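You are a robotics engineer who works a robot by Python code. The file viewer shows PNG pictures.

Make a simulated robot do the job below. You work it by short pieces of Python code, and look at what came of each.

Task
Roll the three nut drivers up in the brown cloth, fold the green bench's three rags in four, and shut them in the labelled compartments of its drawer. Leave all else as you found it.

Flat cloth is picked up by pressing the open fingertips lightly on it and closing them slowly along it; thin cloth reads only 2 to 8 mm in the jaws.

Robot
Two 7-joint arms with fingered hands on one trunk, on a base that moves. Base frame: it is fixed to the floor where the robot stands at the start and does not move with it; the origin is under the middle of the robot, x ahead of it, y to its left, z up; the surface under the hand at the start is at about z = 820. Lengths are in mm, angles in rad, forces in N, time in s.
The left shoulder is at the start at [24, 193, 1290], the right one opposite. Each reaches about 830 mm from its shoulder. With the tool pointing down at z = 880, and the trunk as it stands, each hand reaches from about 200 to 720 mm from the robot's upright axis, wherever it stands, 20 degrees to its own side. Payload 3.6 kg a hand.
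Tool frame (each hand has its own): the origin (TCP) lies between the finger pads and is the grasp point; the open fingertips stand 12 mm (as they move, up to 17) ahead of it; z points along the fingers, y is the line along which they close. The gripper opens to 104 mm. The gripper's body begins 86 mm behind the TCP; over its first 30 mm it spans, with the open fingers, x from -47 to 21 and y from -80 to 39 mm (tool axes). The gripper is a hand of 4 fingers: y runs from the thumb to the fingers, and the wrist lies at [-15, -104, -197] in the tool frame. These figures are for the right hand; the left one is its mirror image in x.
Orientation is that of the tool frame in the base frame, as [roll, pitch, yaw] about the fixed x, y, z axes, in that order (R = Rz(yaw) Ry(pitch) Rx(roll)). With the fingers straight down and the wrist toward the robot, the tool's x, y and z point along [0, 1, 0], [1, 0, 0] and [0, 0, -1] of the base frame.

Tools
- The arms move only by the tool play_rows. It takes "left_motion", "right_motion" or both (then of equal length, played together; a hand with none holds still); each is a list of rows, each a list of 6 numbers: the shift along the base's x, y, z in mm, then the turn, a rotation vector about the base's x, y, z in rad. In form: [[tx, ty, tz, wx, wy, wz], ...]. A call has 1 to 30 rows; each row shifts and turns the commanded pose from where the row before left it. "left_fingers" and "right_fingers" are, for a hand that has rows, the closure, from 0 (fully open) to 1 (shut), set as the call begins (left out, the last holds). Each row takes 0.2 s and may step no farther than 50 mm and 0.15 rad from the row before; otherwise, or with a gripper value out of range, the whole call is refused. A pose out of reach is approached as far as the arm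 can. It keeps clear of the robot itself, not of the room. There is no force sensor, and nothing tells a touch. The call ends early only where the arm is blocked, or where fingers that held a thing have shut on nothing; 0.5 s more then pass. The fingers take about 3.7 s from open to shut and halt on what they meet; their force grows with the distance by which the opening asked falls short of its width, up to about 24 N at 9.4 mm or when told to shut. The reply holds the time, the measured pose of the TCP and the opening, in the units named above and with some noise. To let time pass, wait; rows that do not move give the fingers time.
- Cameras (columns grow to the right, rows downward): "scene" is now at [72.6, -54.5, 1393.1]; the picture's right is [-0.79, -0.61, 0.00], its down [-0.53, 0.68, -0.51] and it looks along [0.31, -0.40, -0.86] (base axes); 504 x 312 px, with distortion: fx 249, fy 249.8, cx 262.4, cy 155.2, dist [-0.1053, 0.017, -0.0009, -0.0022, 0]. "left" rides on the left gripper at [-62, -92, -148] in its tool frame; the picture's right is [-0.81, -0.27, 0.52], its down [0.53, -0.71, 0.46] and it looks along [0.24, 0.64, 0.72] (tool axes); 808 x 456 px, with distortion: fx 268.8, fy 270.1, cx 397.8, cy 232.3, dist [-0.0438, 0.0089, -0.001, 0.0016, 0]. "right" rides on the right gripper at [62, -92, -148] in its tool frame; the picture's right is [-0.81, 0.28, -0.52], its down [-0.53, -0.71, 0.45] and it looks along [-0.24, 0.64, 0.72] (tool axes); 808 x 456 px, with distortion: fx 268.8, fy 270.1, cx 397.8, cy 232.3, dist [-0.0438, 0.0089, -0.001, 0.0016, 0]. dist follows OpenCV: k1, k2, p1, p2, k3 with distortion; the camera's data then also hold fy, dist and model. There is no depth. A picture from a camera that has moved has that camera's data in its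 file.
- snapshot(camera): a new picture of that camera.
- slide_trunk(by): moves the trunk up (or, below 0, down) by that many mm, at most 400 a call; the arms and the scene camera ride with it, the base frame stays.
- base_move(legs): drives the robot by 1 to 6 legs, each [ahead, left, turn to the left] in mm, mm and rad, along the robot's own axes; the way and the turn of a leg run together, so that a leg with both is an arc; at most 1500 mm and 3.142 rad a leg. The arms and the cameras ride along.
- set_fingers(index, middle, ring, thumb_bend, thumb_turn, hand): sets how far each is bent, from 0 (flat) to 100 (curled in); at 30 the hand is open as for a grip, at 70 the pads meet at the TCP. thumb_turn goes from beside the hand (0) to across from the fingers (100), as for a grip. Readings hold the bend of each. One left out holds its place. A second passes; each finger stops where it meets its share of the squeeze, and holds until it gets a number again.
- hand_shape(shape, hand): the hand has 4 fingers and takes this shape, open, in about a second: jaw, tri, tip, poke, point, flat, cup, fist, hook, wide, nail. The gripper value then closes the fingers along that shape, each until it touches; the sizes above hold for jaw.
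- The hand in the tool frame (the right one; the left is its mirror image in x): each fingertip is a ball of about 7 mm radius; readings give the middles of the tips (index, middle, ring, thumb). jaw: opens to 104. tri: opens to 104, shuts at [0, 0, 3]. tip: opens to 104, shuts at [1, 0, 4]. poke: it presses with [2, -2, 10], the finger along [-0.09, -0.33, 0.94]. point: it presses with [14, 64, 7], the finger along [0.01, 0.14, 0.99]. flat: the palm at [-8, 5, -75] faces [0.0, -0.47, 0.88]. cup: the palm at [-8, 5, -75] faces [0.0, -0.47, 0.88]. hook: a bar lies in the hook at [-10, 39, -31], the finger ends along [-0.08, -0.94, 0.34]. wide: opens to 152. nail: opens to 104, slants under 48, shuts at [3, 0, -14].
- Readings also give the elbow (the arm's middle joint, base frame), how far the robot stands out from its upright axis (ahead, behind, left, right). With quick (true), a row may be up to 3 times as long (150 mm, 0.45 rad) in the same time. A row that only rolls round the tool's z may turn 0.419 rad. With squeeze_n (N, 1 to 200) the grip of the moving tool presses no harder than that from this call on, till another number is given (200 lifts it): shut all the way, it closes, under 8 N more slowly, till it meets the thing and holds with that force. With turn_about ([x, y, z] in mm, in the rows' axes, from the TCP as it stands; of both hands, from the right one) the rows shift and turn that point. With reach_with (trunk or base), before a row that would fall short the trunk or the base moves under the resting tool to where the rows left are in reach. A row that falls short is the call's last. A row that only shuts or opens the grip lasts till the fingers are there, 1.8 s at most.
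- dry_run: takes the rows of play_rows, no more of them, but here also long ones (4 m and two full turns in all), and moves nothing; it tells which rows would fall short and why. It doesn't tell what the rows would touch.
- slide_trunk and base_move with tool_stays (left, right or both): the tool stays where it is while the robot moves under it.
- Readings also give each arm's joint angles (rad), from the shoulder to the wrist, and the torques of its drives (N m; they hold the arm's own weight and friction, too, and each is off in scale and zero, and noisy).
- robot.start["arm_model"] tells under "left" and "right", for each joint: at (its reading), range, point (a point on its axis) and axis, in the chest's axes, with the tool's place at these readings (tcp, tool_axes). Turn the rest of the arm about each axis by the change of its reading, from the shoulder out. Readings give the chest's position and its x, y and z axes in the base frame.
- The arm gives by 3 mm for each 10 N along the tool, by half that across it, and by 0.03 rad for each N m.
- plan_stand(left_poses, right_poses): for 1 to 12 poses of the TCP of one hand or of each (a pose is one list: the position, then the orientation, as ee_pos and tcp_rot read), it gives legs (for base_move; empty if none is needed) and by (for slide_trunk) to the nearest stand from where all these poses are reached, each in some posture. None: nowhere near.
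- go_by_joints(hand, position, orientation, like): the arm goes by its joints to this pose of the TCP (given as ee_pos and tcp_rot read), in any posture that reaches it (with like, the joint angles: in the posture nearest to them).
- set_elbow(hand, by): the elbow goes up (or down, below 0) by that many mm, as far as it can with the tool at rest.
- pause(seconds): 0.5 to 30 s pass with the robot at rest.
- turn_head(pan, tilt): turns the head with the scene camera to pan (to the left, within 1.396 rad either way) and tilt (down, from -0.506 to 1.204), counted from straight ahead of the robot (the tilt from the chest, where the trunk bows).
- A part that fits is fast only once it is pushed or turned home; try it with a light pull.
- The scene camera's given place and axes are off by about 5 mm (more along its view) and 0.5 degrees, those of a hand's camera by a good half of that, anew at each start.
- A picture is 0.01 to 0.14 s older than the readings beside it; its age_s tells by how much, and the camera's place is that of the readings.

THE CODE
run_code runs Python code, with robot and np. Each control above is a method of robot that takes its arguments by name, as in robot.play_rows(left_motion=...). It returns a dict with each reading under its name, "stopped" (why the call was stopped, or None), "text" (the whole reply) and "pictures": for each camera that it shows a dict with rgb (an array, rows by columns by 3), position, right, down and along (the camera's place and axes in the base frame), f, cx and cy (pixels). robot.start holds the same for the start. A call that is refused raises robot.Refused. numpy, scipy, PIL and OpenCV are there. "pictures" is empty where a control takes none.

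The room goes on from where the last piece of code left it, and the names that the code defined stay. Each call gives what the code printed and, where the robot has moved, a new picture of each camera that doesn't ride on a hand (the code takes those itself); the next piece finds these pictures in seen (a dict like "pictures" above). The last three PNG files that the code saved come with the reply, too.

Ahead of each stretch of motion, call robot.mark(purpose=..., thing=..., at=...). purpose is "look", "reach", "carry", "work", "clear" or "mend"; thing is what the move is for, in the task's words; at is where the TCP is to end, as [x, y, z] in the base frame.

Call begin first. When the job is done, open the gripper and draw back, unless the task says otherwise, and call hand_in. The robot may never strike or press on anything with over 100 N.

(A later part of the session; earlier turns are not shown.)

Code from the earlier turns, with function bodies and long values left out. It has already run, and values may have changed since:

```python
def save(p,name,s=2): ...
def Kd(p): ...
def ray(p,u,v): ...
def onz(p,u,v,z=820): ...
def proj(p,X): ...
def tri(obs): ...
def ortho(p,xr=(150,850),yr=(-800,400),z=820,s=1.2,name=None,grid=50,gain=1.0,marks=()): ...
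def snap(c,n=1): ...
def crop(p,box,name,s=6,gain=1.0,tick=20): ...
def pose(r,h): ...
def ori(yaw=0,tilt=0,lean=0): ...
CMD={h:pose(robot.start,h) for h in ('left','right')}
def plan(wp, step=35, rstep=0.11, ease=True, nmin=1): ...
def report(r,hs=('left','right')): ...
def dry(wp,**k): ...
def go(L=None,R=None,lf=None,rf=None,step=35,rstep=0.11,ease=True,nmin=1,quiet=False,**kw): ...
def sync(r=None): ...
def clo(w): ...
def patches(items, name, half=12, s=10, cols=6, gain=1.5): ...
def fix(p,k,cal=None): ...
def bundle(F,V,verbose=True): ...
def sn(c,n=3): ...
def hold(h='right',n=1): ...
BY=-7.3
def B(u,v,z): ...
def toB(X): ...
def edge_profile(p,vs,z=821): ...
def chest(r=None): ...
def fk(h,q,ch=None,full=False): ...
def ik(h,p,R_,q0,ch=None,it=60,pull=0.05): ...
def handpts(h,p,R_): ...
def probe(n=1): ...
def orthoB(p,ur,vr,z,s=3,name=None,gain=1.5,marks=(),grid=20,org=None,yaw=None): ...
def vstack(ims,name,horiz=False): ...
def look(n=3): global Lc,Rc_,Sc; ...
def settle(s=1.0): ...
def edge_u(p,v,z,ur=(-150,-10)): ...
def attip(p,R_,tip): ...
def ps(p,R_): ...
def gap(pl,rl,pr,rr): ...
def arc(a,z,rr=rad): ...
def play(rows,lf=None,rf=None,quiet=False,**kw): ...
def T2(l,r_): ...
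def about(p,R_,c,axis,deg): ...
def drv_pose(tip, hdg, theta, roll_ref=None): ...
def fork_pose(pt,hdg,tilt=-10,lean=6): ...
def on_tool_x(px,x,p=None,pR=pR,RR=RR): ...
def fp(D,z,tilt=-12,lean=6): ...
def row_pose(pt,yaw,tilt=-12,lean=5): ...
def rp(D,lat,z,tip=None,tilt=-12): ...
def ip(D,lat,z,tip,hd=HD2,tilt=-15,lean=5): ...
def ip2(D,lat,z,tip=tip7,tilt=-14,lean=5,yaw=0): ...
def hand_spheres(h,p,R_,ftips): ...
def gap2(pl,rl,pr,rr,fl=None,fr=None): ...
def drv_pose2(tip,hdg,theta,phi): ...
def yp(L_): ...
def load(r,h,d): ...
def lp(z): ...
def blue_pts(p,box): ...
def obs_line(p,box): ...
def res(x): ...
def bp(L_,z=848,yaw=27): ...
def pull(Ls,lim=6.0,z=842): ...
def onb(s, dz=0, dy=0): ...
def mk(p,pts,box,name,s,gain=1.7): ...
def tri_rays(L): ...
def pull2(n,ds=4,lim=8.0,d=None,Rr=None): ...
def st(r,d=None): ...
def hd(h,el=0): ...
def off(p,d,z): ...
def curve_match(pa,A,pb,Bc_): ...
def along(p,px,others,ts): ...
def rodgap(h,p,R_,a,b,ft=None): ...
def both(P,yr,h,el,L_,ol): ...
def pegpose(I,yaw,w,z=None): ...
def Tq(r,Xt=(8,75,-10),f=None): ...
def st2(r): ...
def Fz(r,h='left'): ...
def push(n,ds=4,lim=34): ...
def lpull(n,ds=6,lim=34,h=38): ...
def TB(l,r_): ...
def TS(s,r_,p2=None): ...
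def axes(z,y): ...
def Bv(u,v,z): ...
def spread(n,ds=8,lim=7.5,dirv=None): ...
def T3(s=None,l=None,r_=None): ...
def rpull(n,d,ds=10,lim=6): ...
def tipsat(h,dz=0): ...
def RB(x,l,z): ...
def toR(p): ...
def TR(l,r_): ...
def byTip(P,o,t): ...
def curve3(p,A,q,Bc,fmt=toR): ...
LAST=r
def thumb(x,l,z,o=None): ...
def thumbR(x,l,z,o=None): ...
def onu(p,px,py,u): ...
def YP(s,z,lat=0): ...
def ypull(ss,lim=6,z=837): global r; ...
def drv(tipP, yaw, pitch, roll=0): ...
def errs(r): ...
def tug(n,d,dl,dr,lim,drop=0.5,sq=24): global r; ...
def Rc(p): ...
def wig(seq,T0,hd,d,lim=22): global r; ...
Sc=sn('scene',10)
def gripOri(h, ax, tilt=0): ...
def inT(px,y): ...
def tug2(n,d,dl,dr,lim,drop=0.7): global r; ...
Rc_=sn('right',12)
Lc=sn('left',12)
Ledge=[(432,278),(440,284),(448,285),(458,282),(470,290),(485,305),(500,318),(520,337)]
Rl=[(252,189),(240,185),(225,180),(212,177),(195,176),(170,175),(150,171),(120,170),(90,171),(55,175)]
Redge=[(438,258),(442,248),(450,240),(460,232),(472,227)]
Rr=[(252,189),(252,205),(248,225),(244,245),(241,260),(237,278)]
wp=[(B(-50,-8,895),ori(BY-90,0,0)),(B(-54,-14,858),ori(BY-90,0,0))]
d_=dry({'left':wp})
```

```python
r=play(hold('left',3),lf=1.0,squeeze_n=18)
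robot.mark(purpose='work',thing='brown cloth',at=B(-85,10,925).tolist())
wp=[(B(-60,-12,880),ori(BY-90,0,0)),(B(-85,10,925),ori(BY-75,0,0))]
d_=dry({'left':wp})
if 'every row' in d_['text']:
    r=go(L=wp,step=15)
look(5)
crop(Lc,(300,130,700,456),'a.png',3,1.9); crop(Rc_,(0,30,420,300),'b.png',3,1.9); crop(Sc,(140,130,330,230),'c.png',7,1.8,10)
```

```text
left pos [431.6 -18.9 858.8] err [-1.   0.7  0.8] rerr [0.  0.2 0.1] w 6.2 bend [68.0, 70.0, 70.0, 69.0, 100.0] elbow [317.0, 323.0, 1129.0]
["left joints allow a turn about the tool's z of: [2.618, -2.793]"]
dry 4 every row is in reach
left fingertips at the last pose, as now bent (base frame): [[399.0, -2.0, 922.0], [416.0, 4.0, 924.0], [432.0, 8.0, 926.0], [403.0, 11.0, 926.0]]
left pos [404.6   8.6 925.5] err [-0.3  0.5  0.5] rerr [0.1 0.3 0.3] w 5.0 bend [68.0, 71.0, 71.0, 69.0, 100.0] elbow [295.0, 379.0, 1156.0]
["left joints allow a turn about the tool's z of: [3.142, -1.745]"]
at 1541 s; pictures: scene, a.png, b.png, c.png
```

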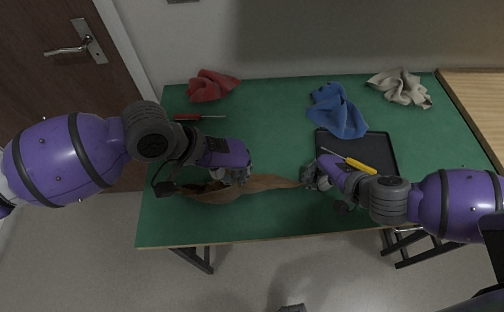

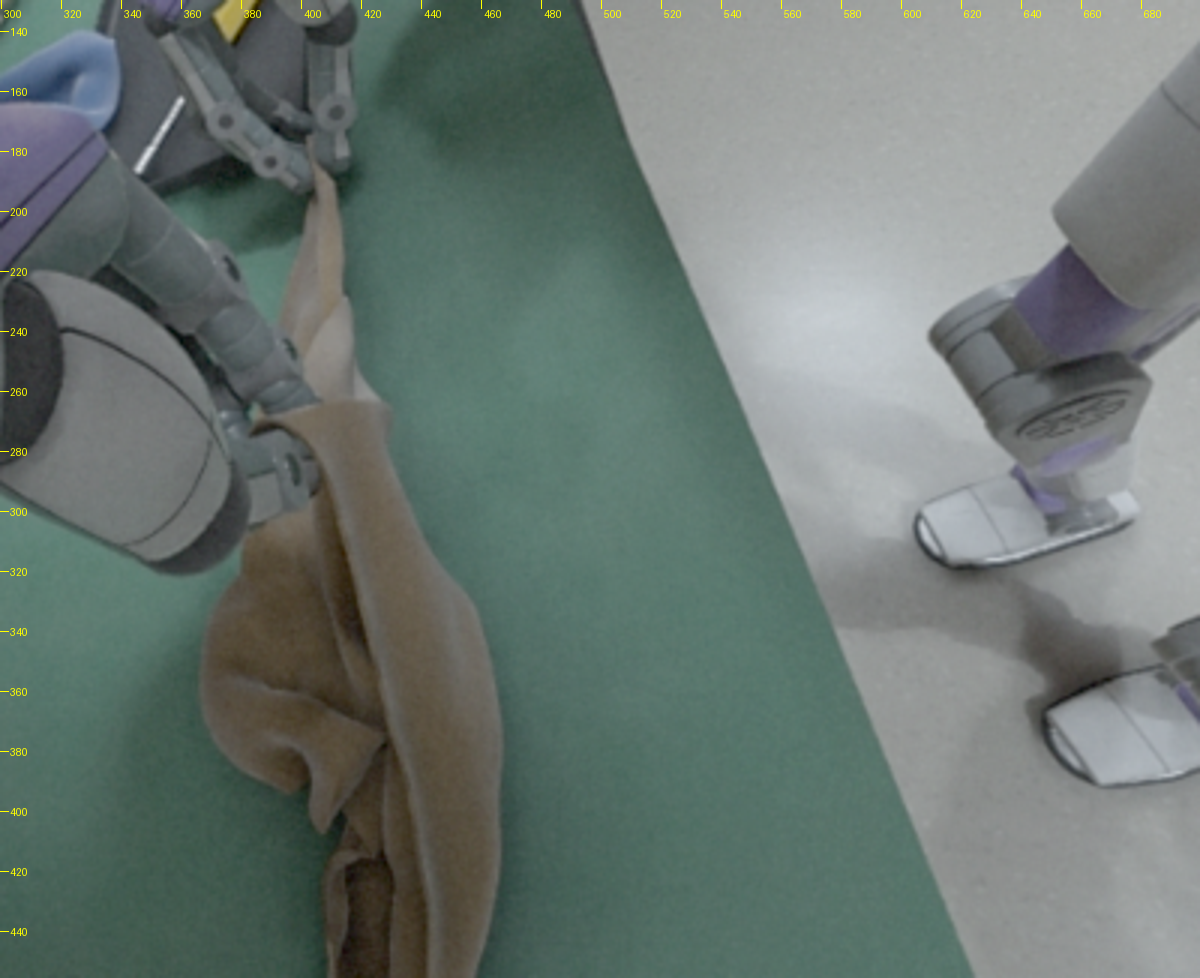

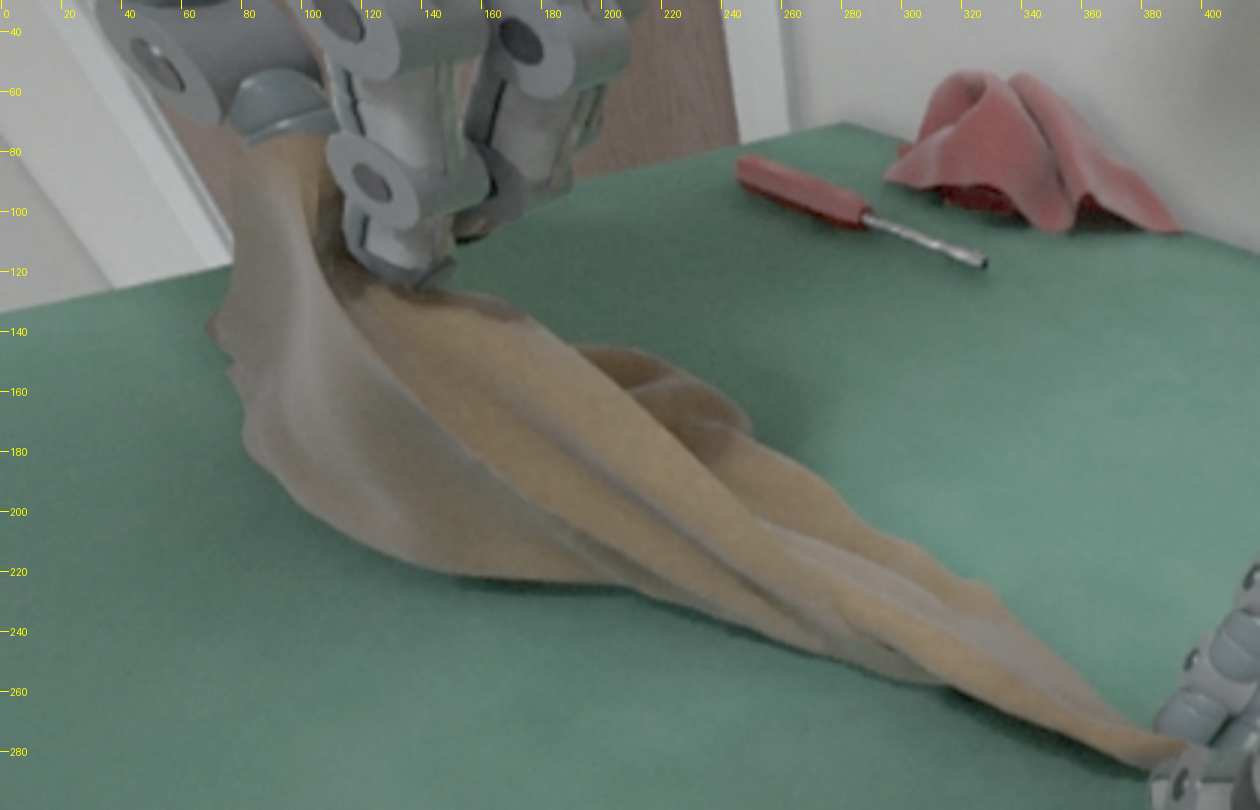

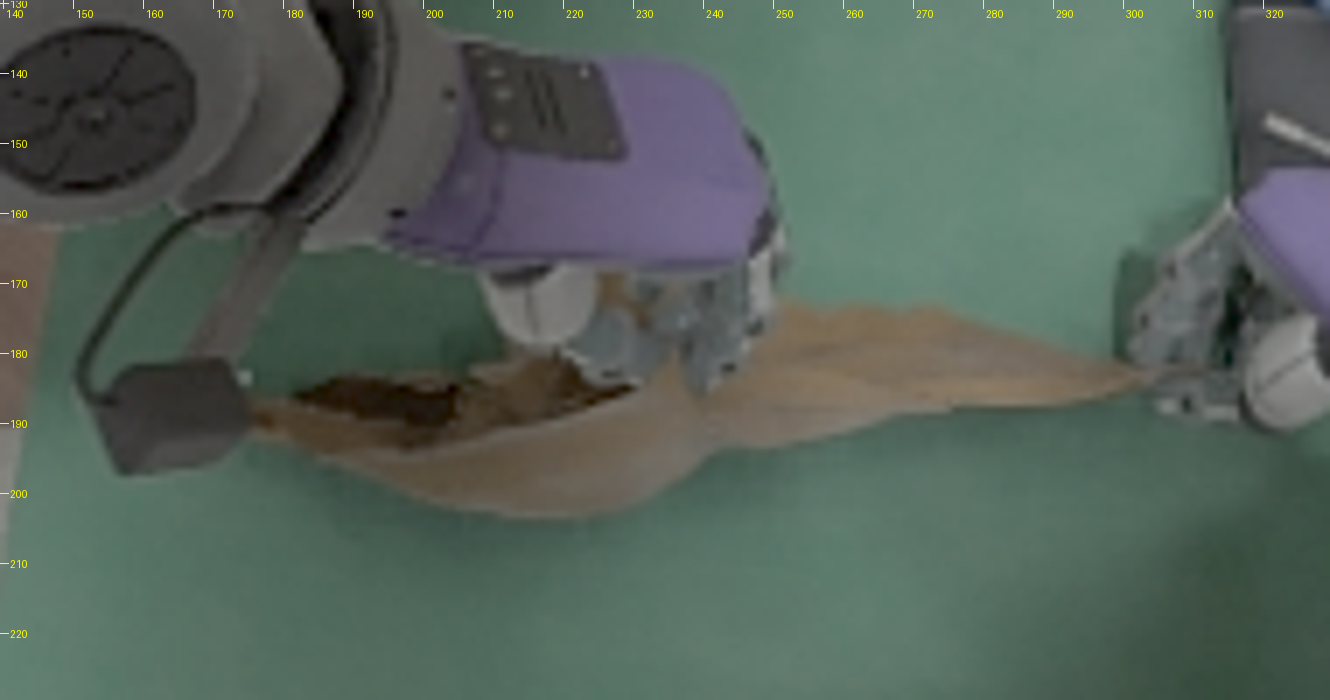

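```python
wl=[(B(-90,40,965),ori(BY-50,-4,-8)),(B(-80,85,1020),ori(BY-15,-8,-20))]
wr=[(B(-70,-158,910),ori(BY+5,-8,22)),(B(-80,-145,1020),ori(BY+5,-8,22))]
d_=dry({'left':wl,'right':wr}); print([gap2(*a,*b) for a,b in zip(wl,wr)])
if 'every row' in d_['text']:
    robot.mark(purpose='work',thing='brown cloth',at=B(-80,85,1020).tolist())
    r=go(L=wl,R=wr,step=18)
look(5)
crop(Lc,(350,100,808,456),'a.png',3,1.9); crop(Rc_,(0,100,460,456),'b.png',3,1.9); crop(Sc,(140,110,370,250),'c.png',6,1.8,10)
```

```text
dry 12 right hand would fall short: row 10, 11, 12 (row 10: joint 4 at its end (1 is at the shoulder); short by 19.0 mm and 0.0 rad; the last pose is in reach with the trunk moved by -350.0 mm; with reach_with the robot looks for a place from which the rows are in reach)
left fingertips at the last pose, as now bent (base frame): [[426.0, 72.0, 1020.0], [429.0, 89.0, 1016.0], [434.0, 104.0, 1012.0], [417.0, 83.0, 1020.0]]
right fingertips at the last pose, as now bent (base frame): [[400.0, -139.0, 1020.0], [400.0, -155.0, 1013.0], [392.0, -172.0, 1010.0], [385.0, -144.0, 1017.0]]
[(np.float64(169.0), 1, 1), (np.float64(199.0), 0, 0)]
at 1541 s; pictures: scene, a.png, b.png, c.png
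```

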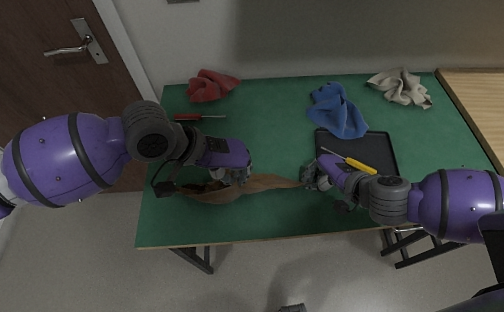

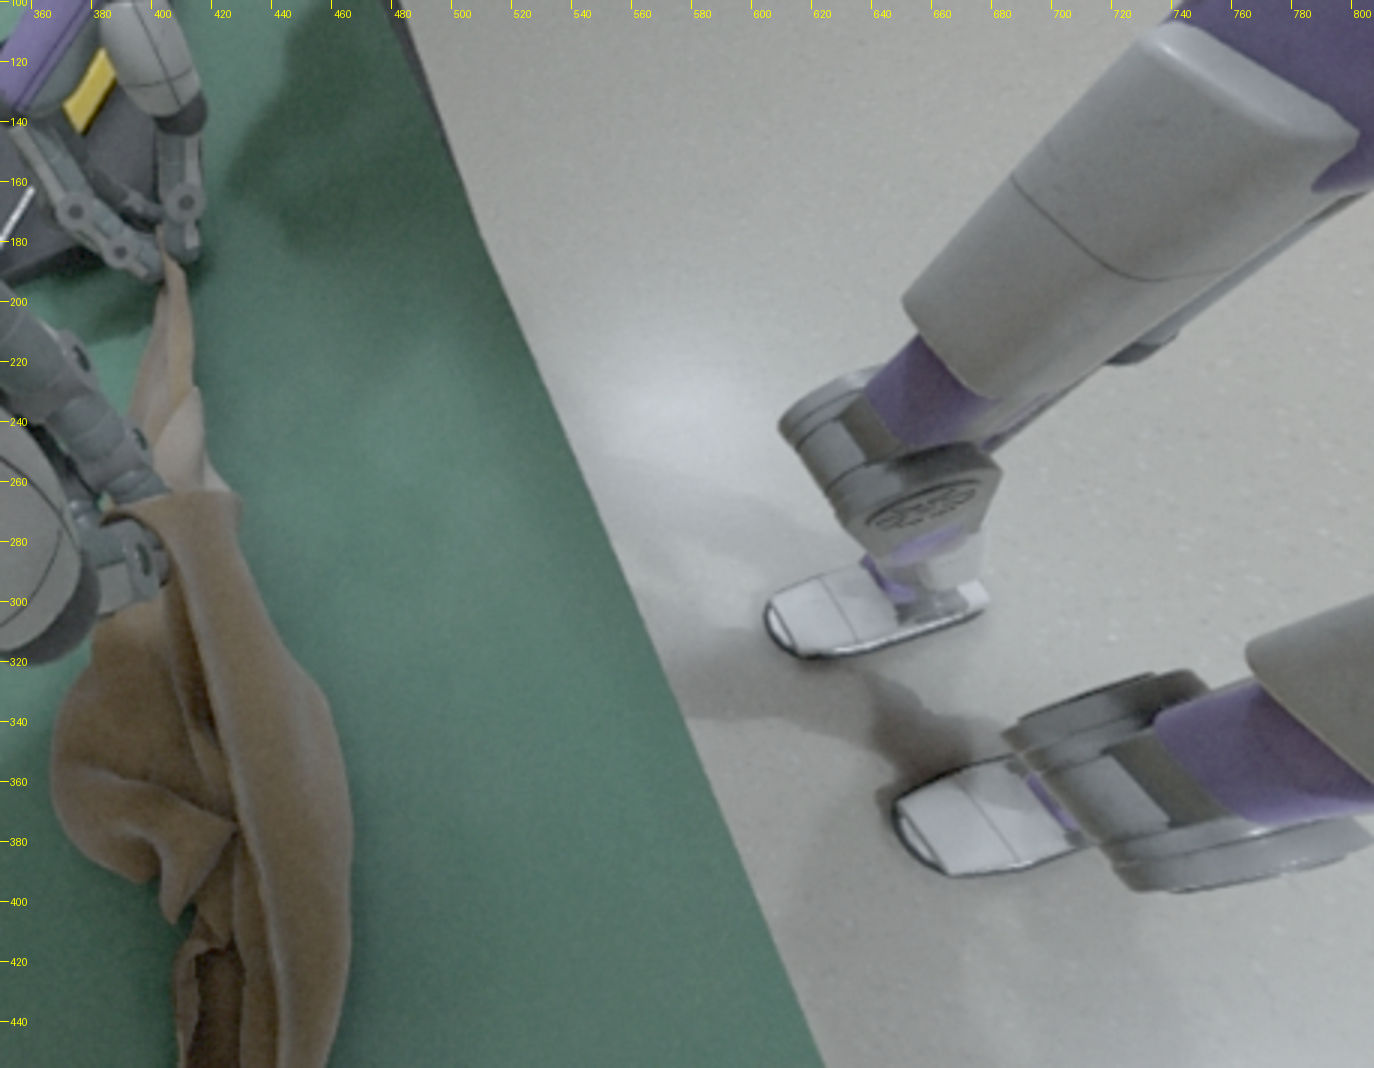

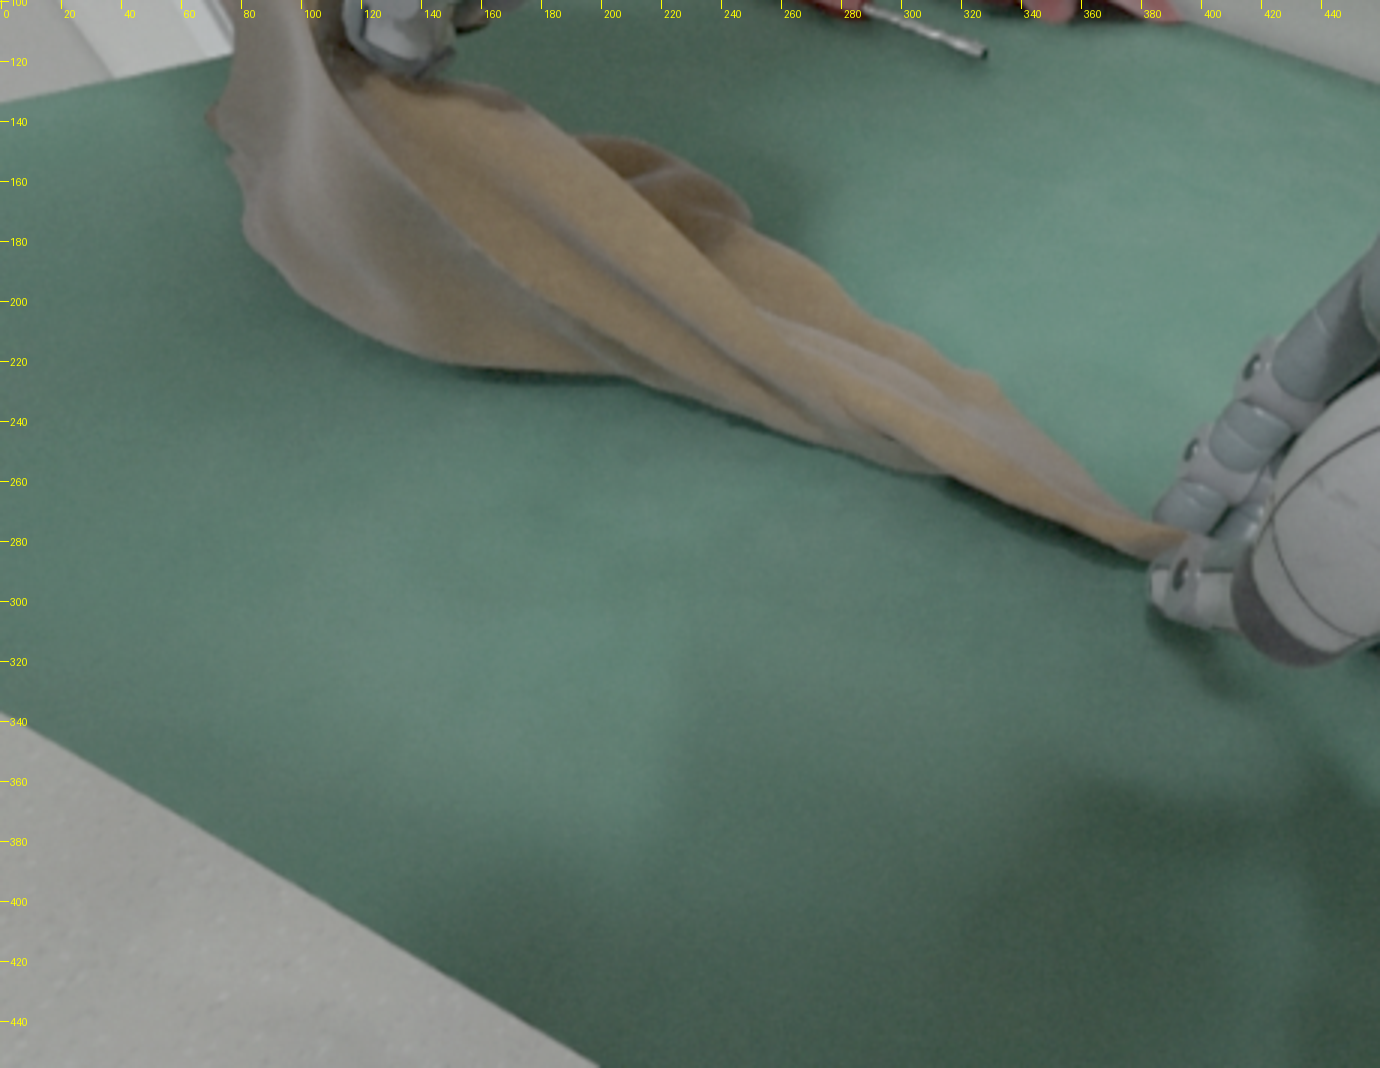

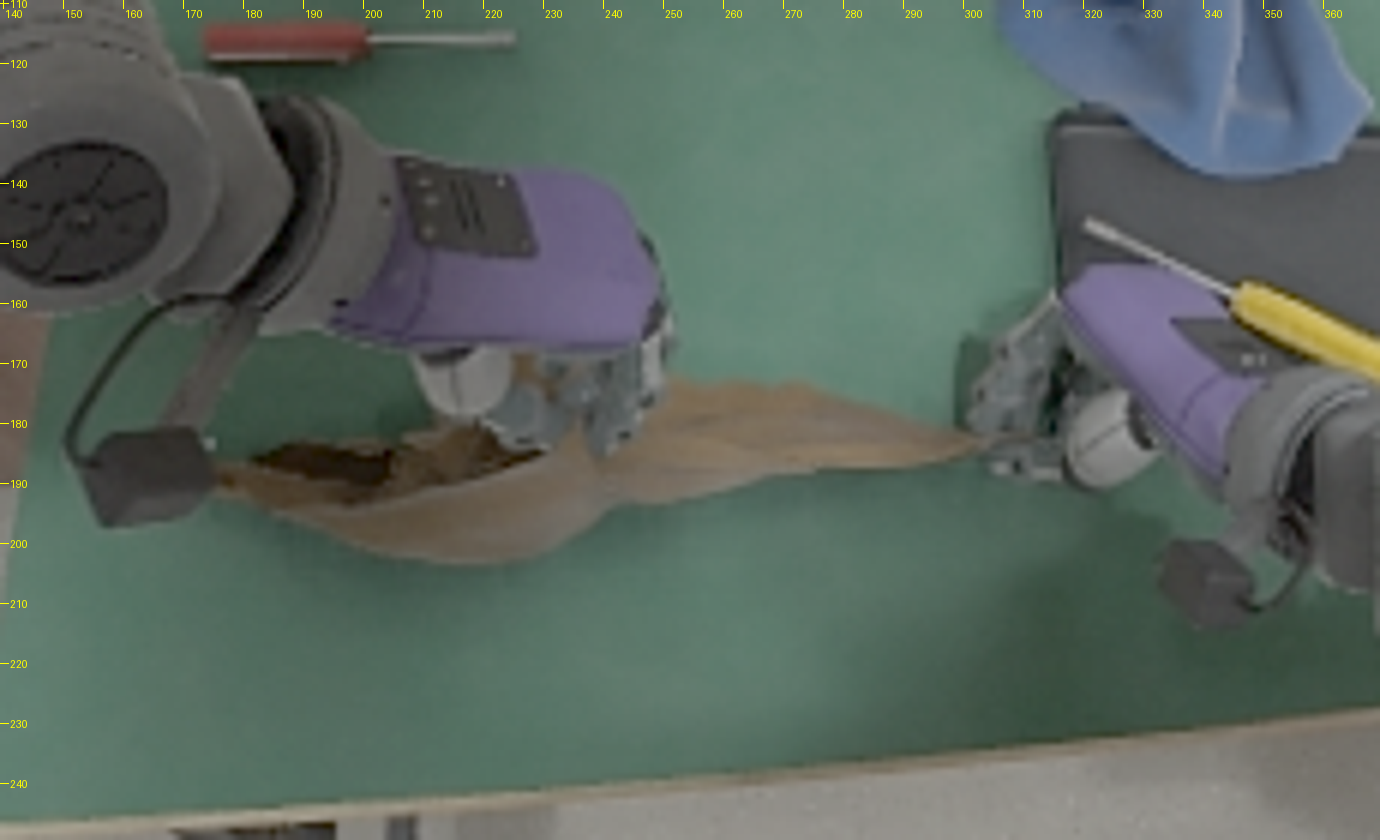

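```python
wl=[(B(-70,45,965),ori(BY-50,-8,-8)),(B(-10,100,1020),ori(BY-15,-18,-20))]
wr=[(B(-55,-155,910),ori(BY+5,-12,22)),(B(-10,-130,1020),ori(BY+8,-18,22))]
d_=dry({'left':wl,'right':wr}); print([gap2(*a,*b) for a,b in zip(wl,wr)])
if 'every row' in d_['text']:
    robot.mark(purpose='work',thing='brown cloth',at=B(-10,100,1020).tolist())
    r=go(L=wl,R=wr,step=18)
look(5)
crop(Lc,(350,100,808,456),'a.png',3,1.9); crop(Rc_,(0,100,460,456),'b.png',3,1.9); crop(Sc,(140,80,370,220),'c.png',6,1.8,10)
```

```text
dry 12 every row is in reach
left fingertips at the last pose, as now bent (base frame): [[497.0, 78.0, 1022.0], [501.0, 95.0, 1017.0], [506.0, 109.0, 1013.0], [489.0, 89.0, 1020.0]]
right fingertips at the last pose, as now bent (base frame): [[471.0, -133.0, 1022.0], [473.0, -148.0, 1015.0], [466.0, -166.0, 1011.0], [457.0, -138.0, 1016.0]]
[(np.float64(171.2), 1, 1), (np.float64(198.7), 0, 0)]
left pos [ 490.4   88.8 1020.6] err [-0.3  0.9  0.6] rerr [-0.2  0.1  0.3] w 4.2 bend [67.0, 71.0, 71.0, 71.0, 100.0] elbow [203.0, 454.0, 1164.0]
right pos [ 462.7 -140.  1021.2] err [1.2 0.3 1.2] rerr [-0.  -0.1  0.1] w 0.0 bend [69.0, 70.0, 72.0, 70.0, 100.0] elbow [165.0, -479.0, 1191.0]
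["left joints allow a turn about the tool's z of: [0.175, -2.269]", "right joints allow a turn about the tool's z of: [1.745, -0.698]"]
at 1545 s; pictures: scene, a.png, b.png, c.png
```

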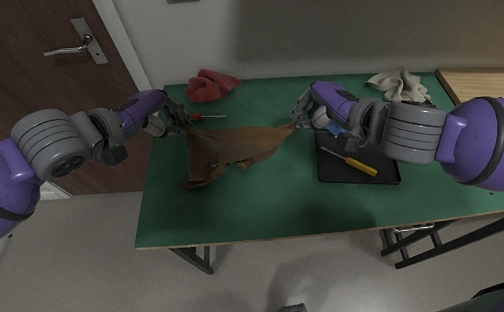

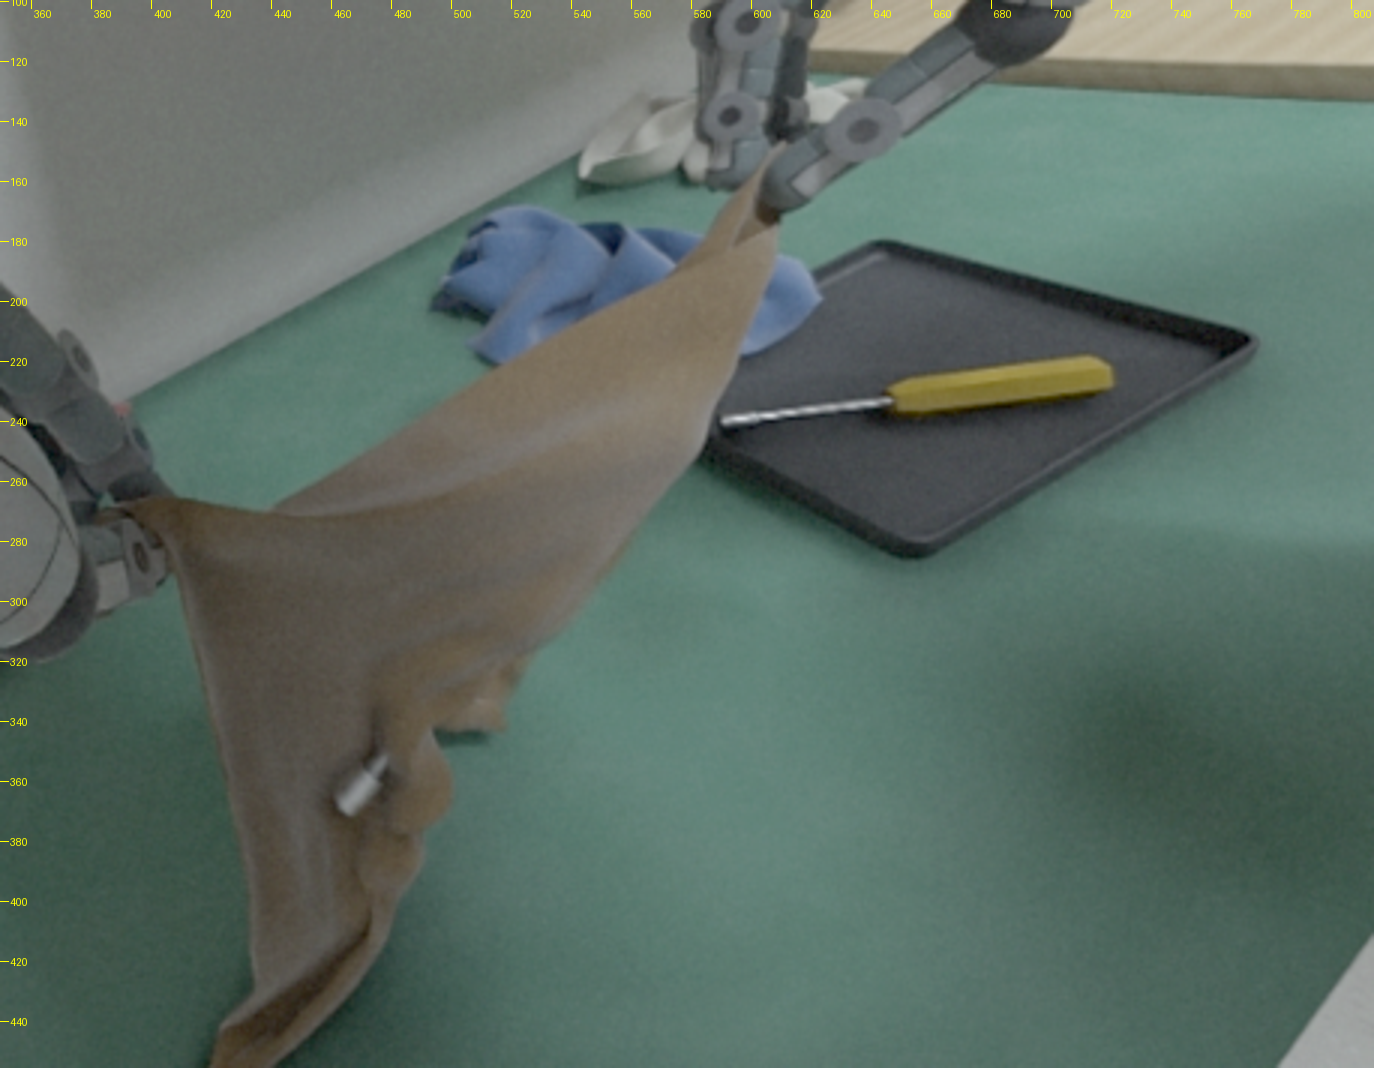

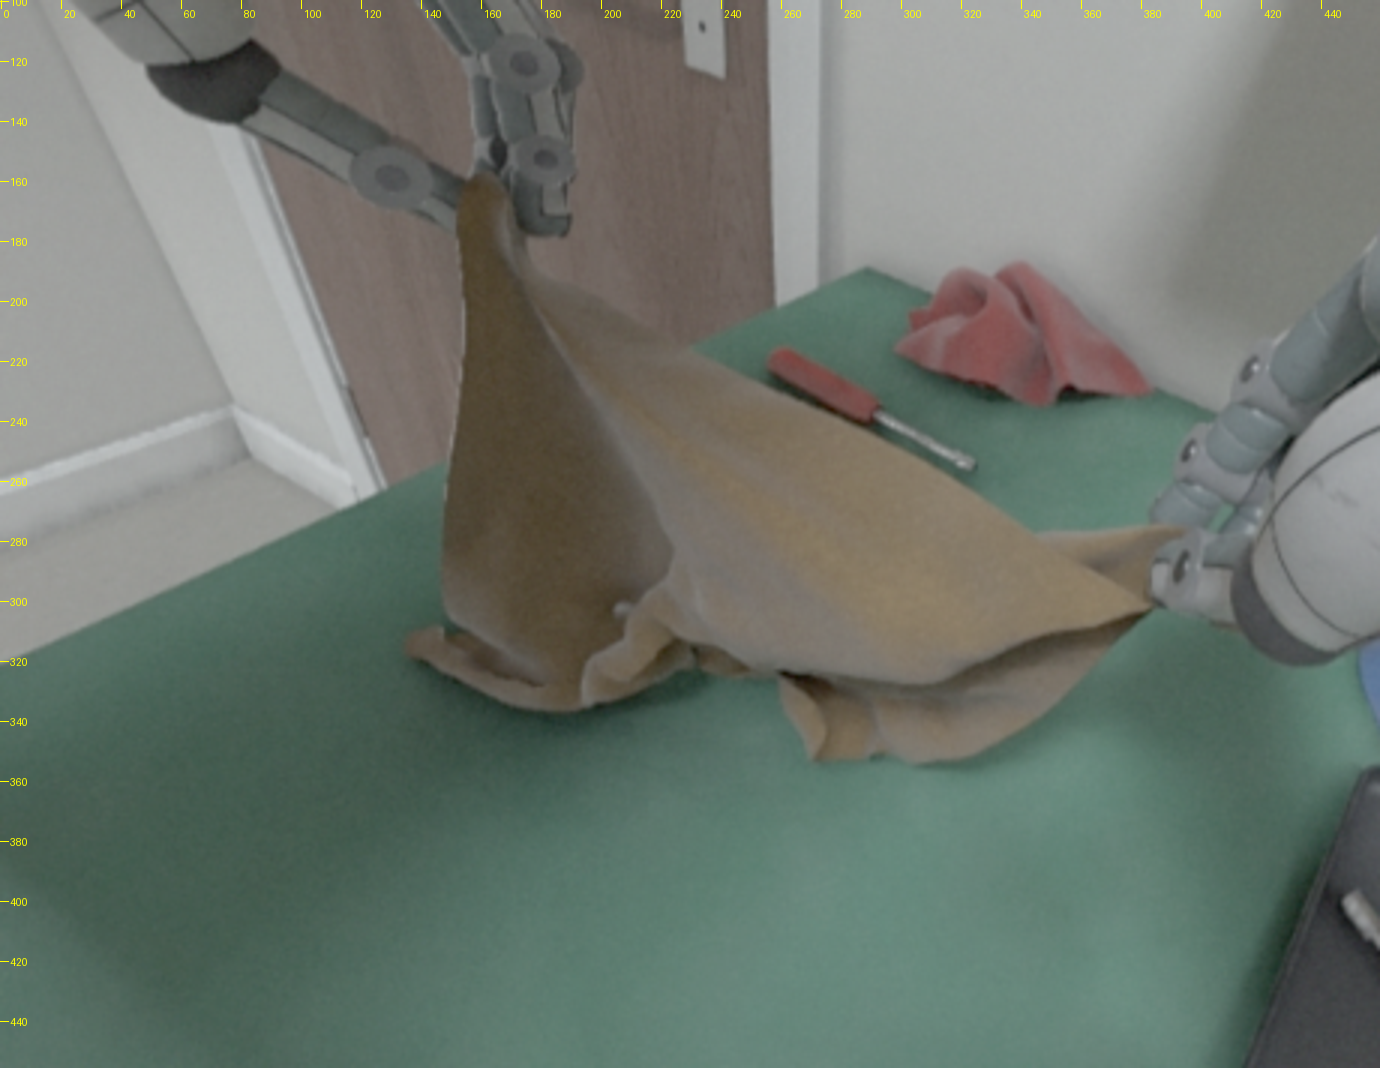

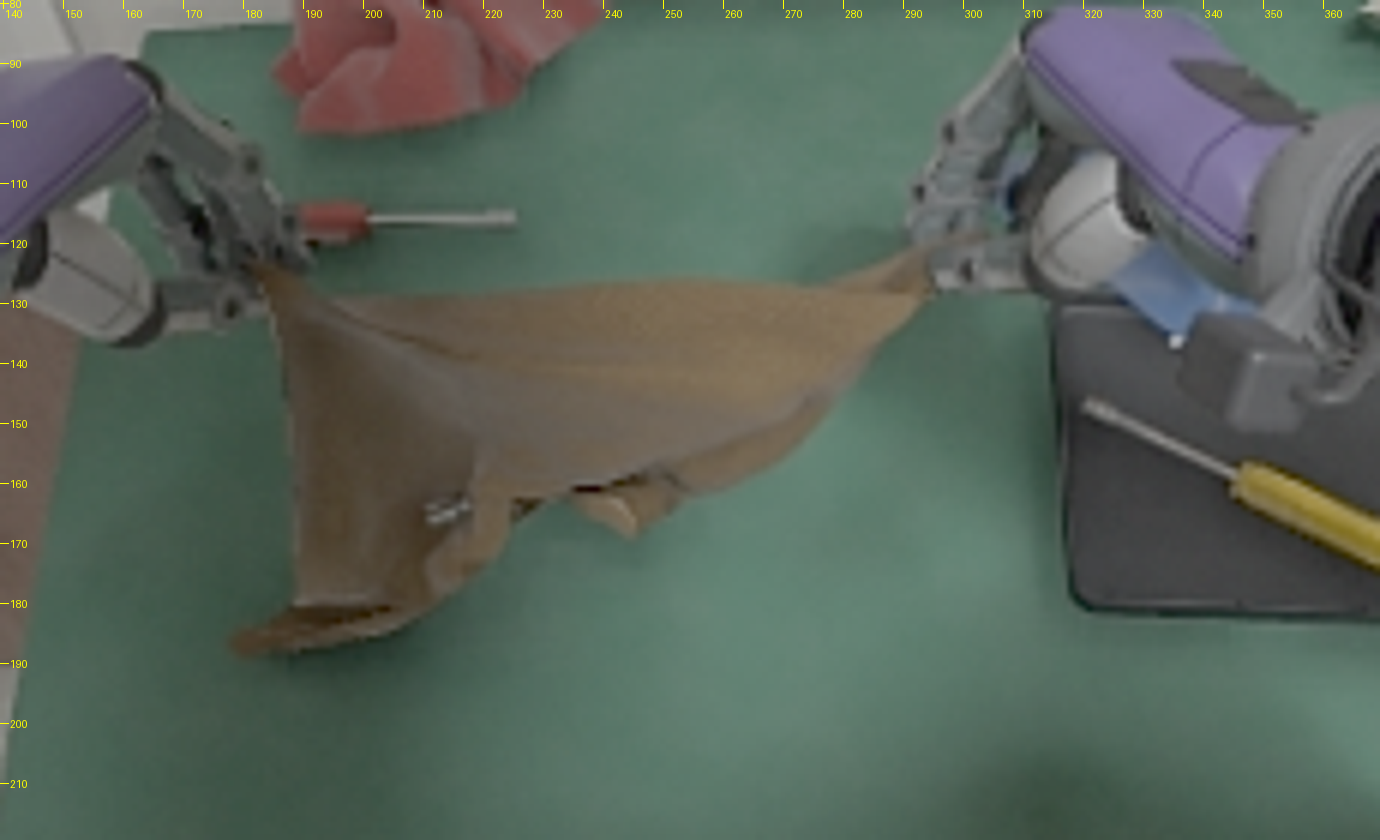

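```python
print('socket tip',T3((210.5,165),(463,368),(205,302)))
print('stitch',T3((218,163),(479,352),(218,297)))
print('K2',T3((178,187),None,(135,315)))
print('K3?',T3((245,168),(517,342),(270,352)))
print('upper pleat',T3((220,155),(478,328),(223,283)))
print('top edge mid',T3(None,(520,222),(290,243)))
print(CMD['left'][0],np.linalg.norm(CMD['left'][0]-CMD['right'][0]))
crop(Lc,(420,270,580,456),'a.png',6,2.2,10); crop(Rc_,(120,250,400,370),'b.png',5,2.2,10); crop(Sc,(170,135,290,195),'c.png',11,2.0,10)
```

```text
socket tip (array([-14.,  68., 878.]), array([0.9, 0.7, 0.8]), 145)
stitch (array([-15.,  48., 894.]), array([2.5, 1.8, 4.3]), 136)
K2 (array([-39., 163., 817.]), array([1.6, 1.6]), 214)
K3? (array([ -4., -12., 836.]), array([1.2, 0.2, 1.1]), 216)
upper pleat (array([-11.,  40., 919.]), array([1.5, 0.4, 1.7]), 118)
top edge mid (array([  2., -30., 998.]), array([1., 1.]), 132)
[ 490.68751643   87.86009035 1020.        ] 230.00000000000003
at 1545 s; pictures: a.png, b.png, c.png
```

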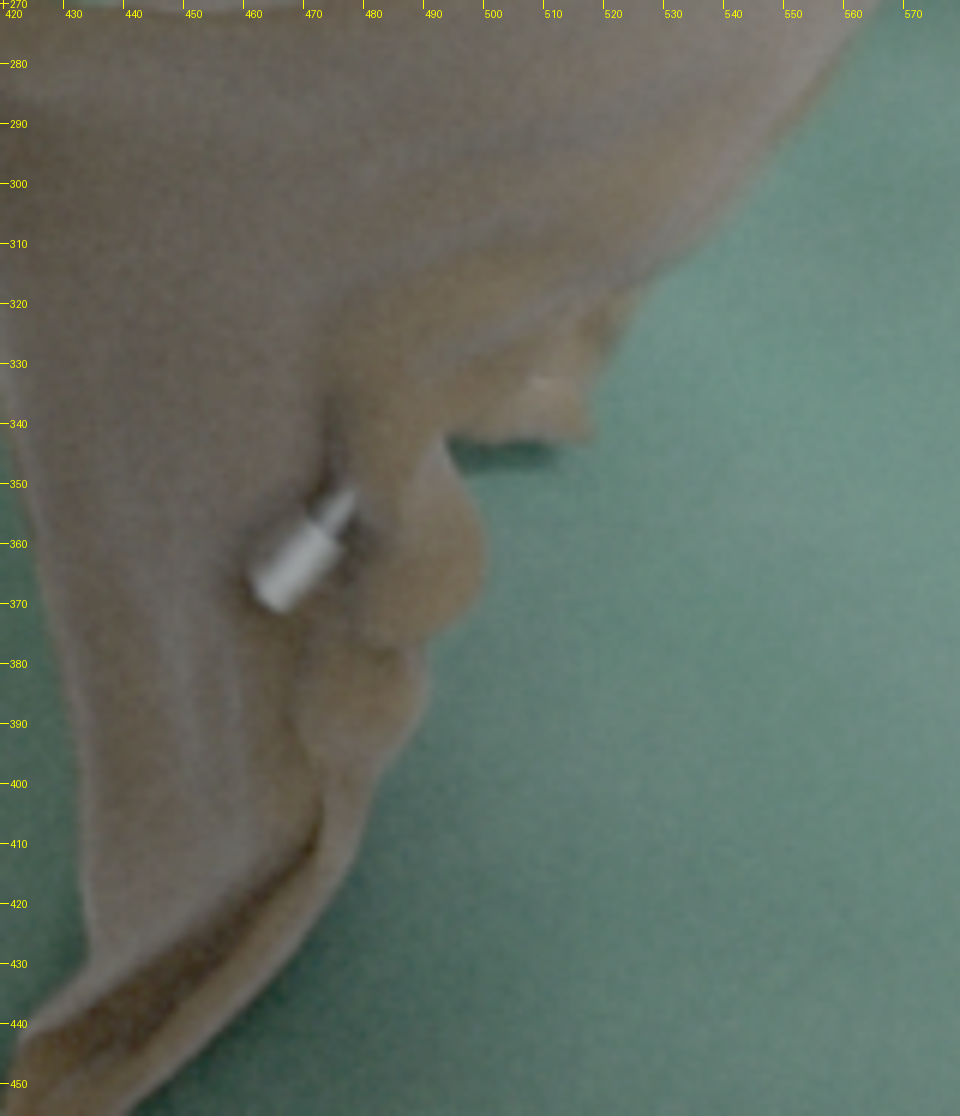

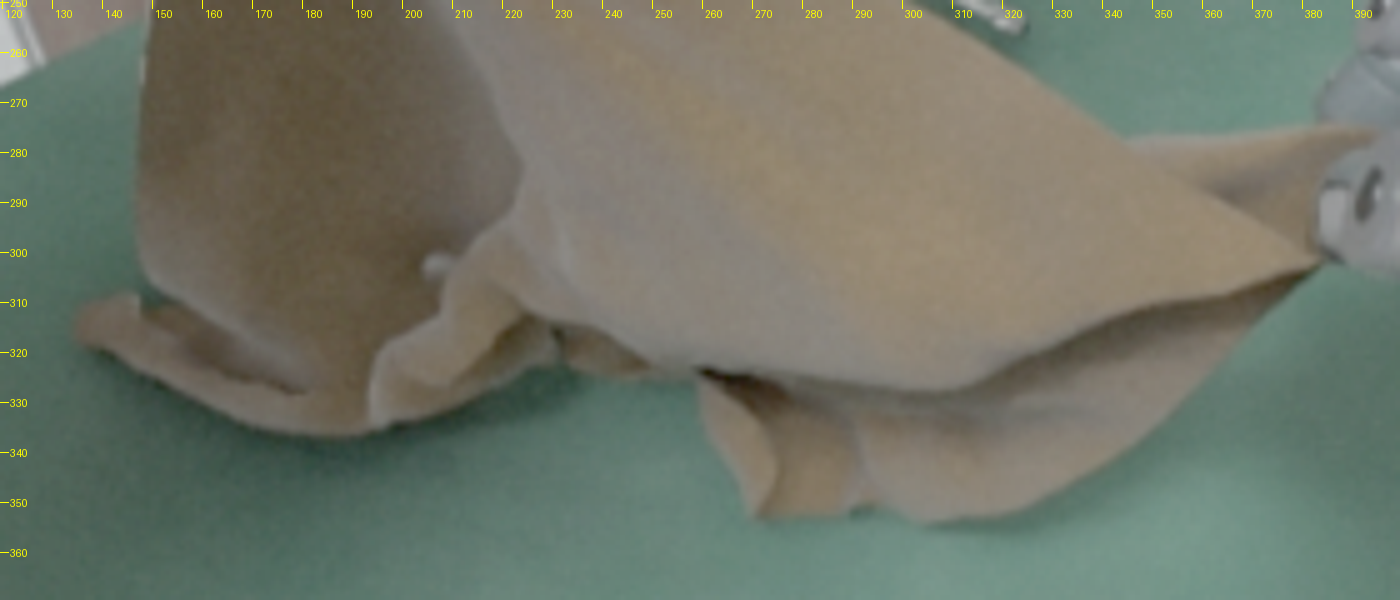

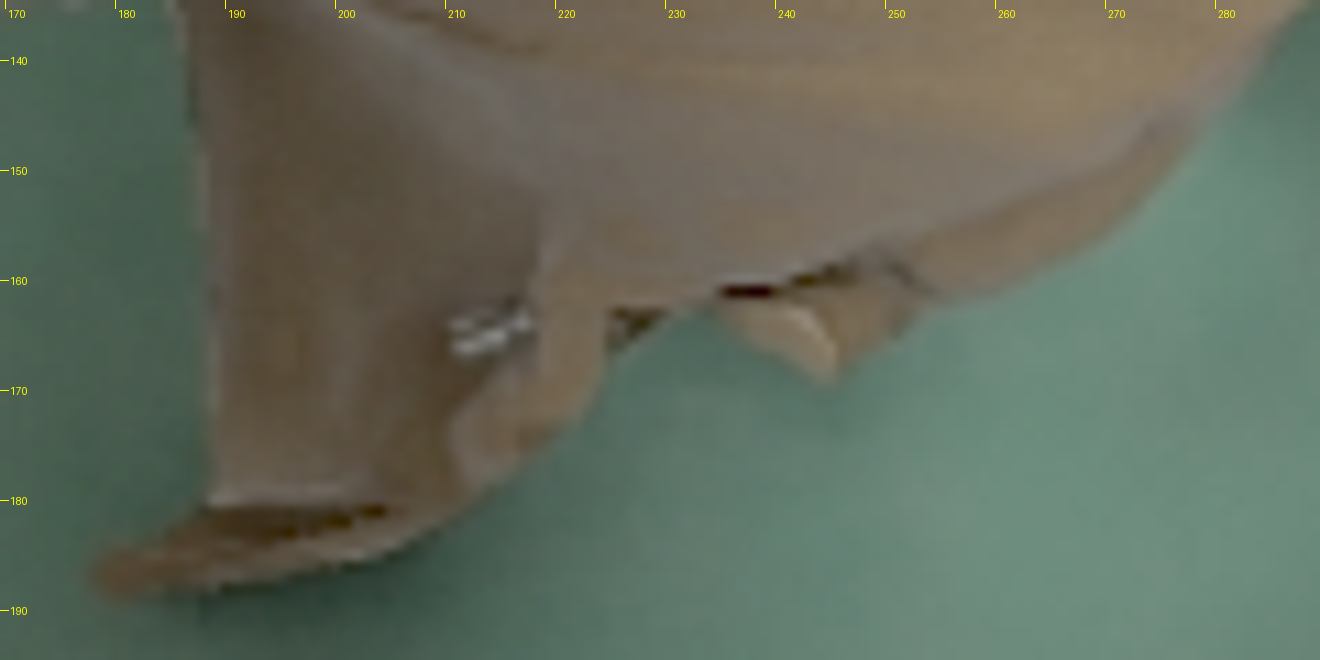

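```python
r=spread(4,ds=8,lim=4.0)
look(5)
crop(Lc,(350,100,808,456),'a.png',3,1.9); crop(Rc_,(60,120,460,420),'b.png',3,1.9); crop(Sc,(140,80,370,220),'c.png',6,1.8,10)
```

```text
D 238.2 err -0.2 [67.0, 71.0, 71.0, 71.0] [69.0, 70.0, 72.0, 70.0] None
D 245.7 err 0.3 [67.0, 71.0, 71.0, 71.0] [69.0, 70.0, 72.0, 70.0] None
D 252.9 err 1.1 [67.0, 71.0, 71.0, 71.0] [69.0, 70.0, 72.0, 70.0] None
D 259.1 err 2.9 [67.0, 71.0, 71.0, 71.0] [69.0, 70.0, 72.0, 70.0] None
at 1548 s; pictures: scene, a.png, b.png, c.png
```

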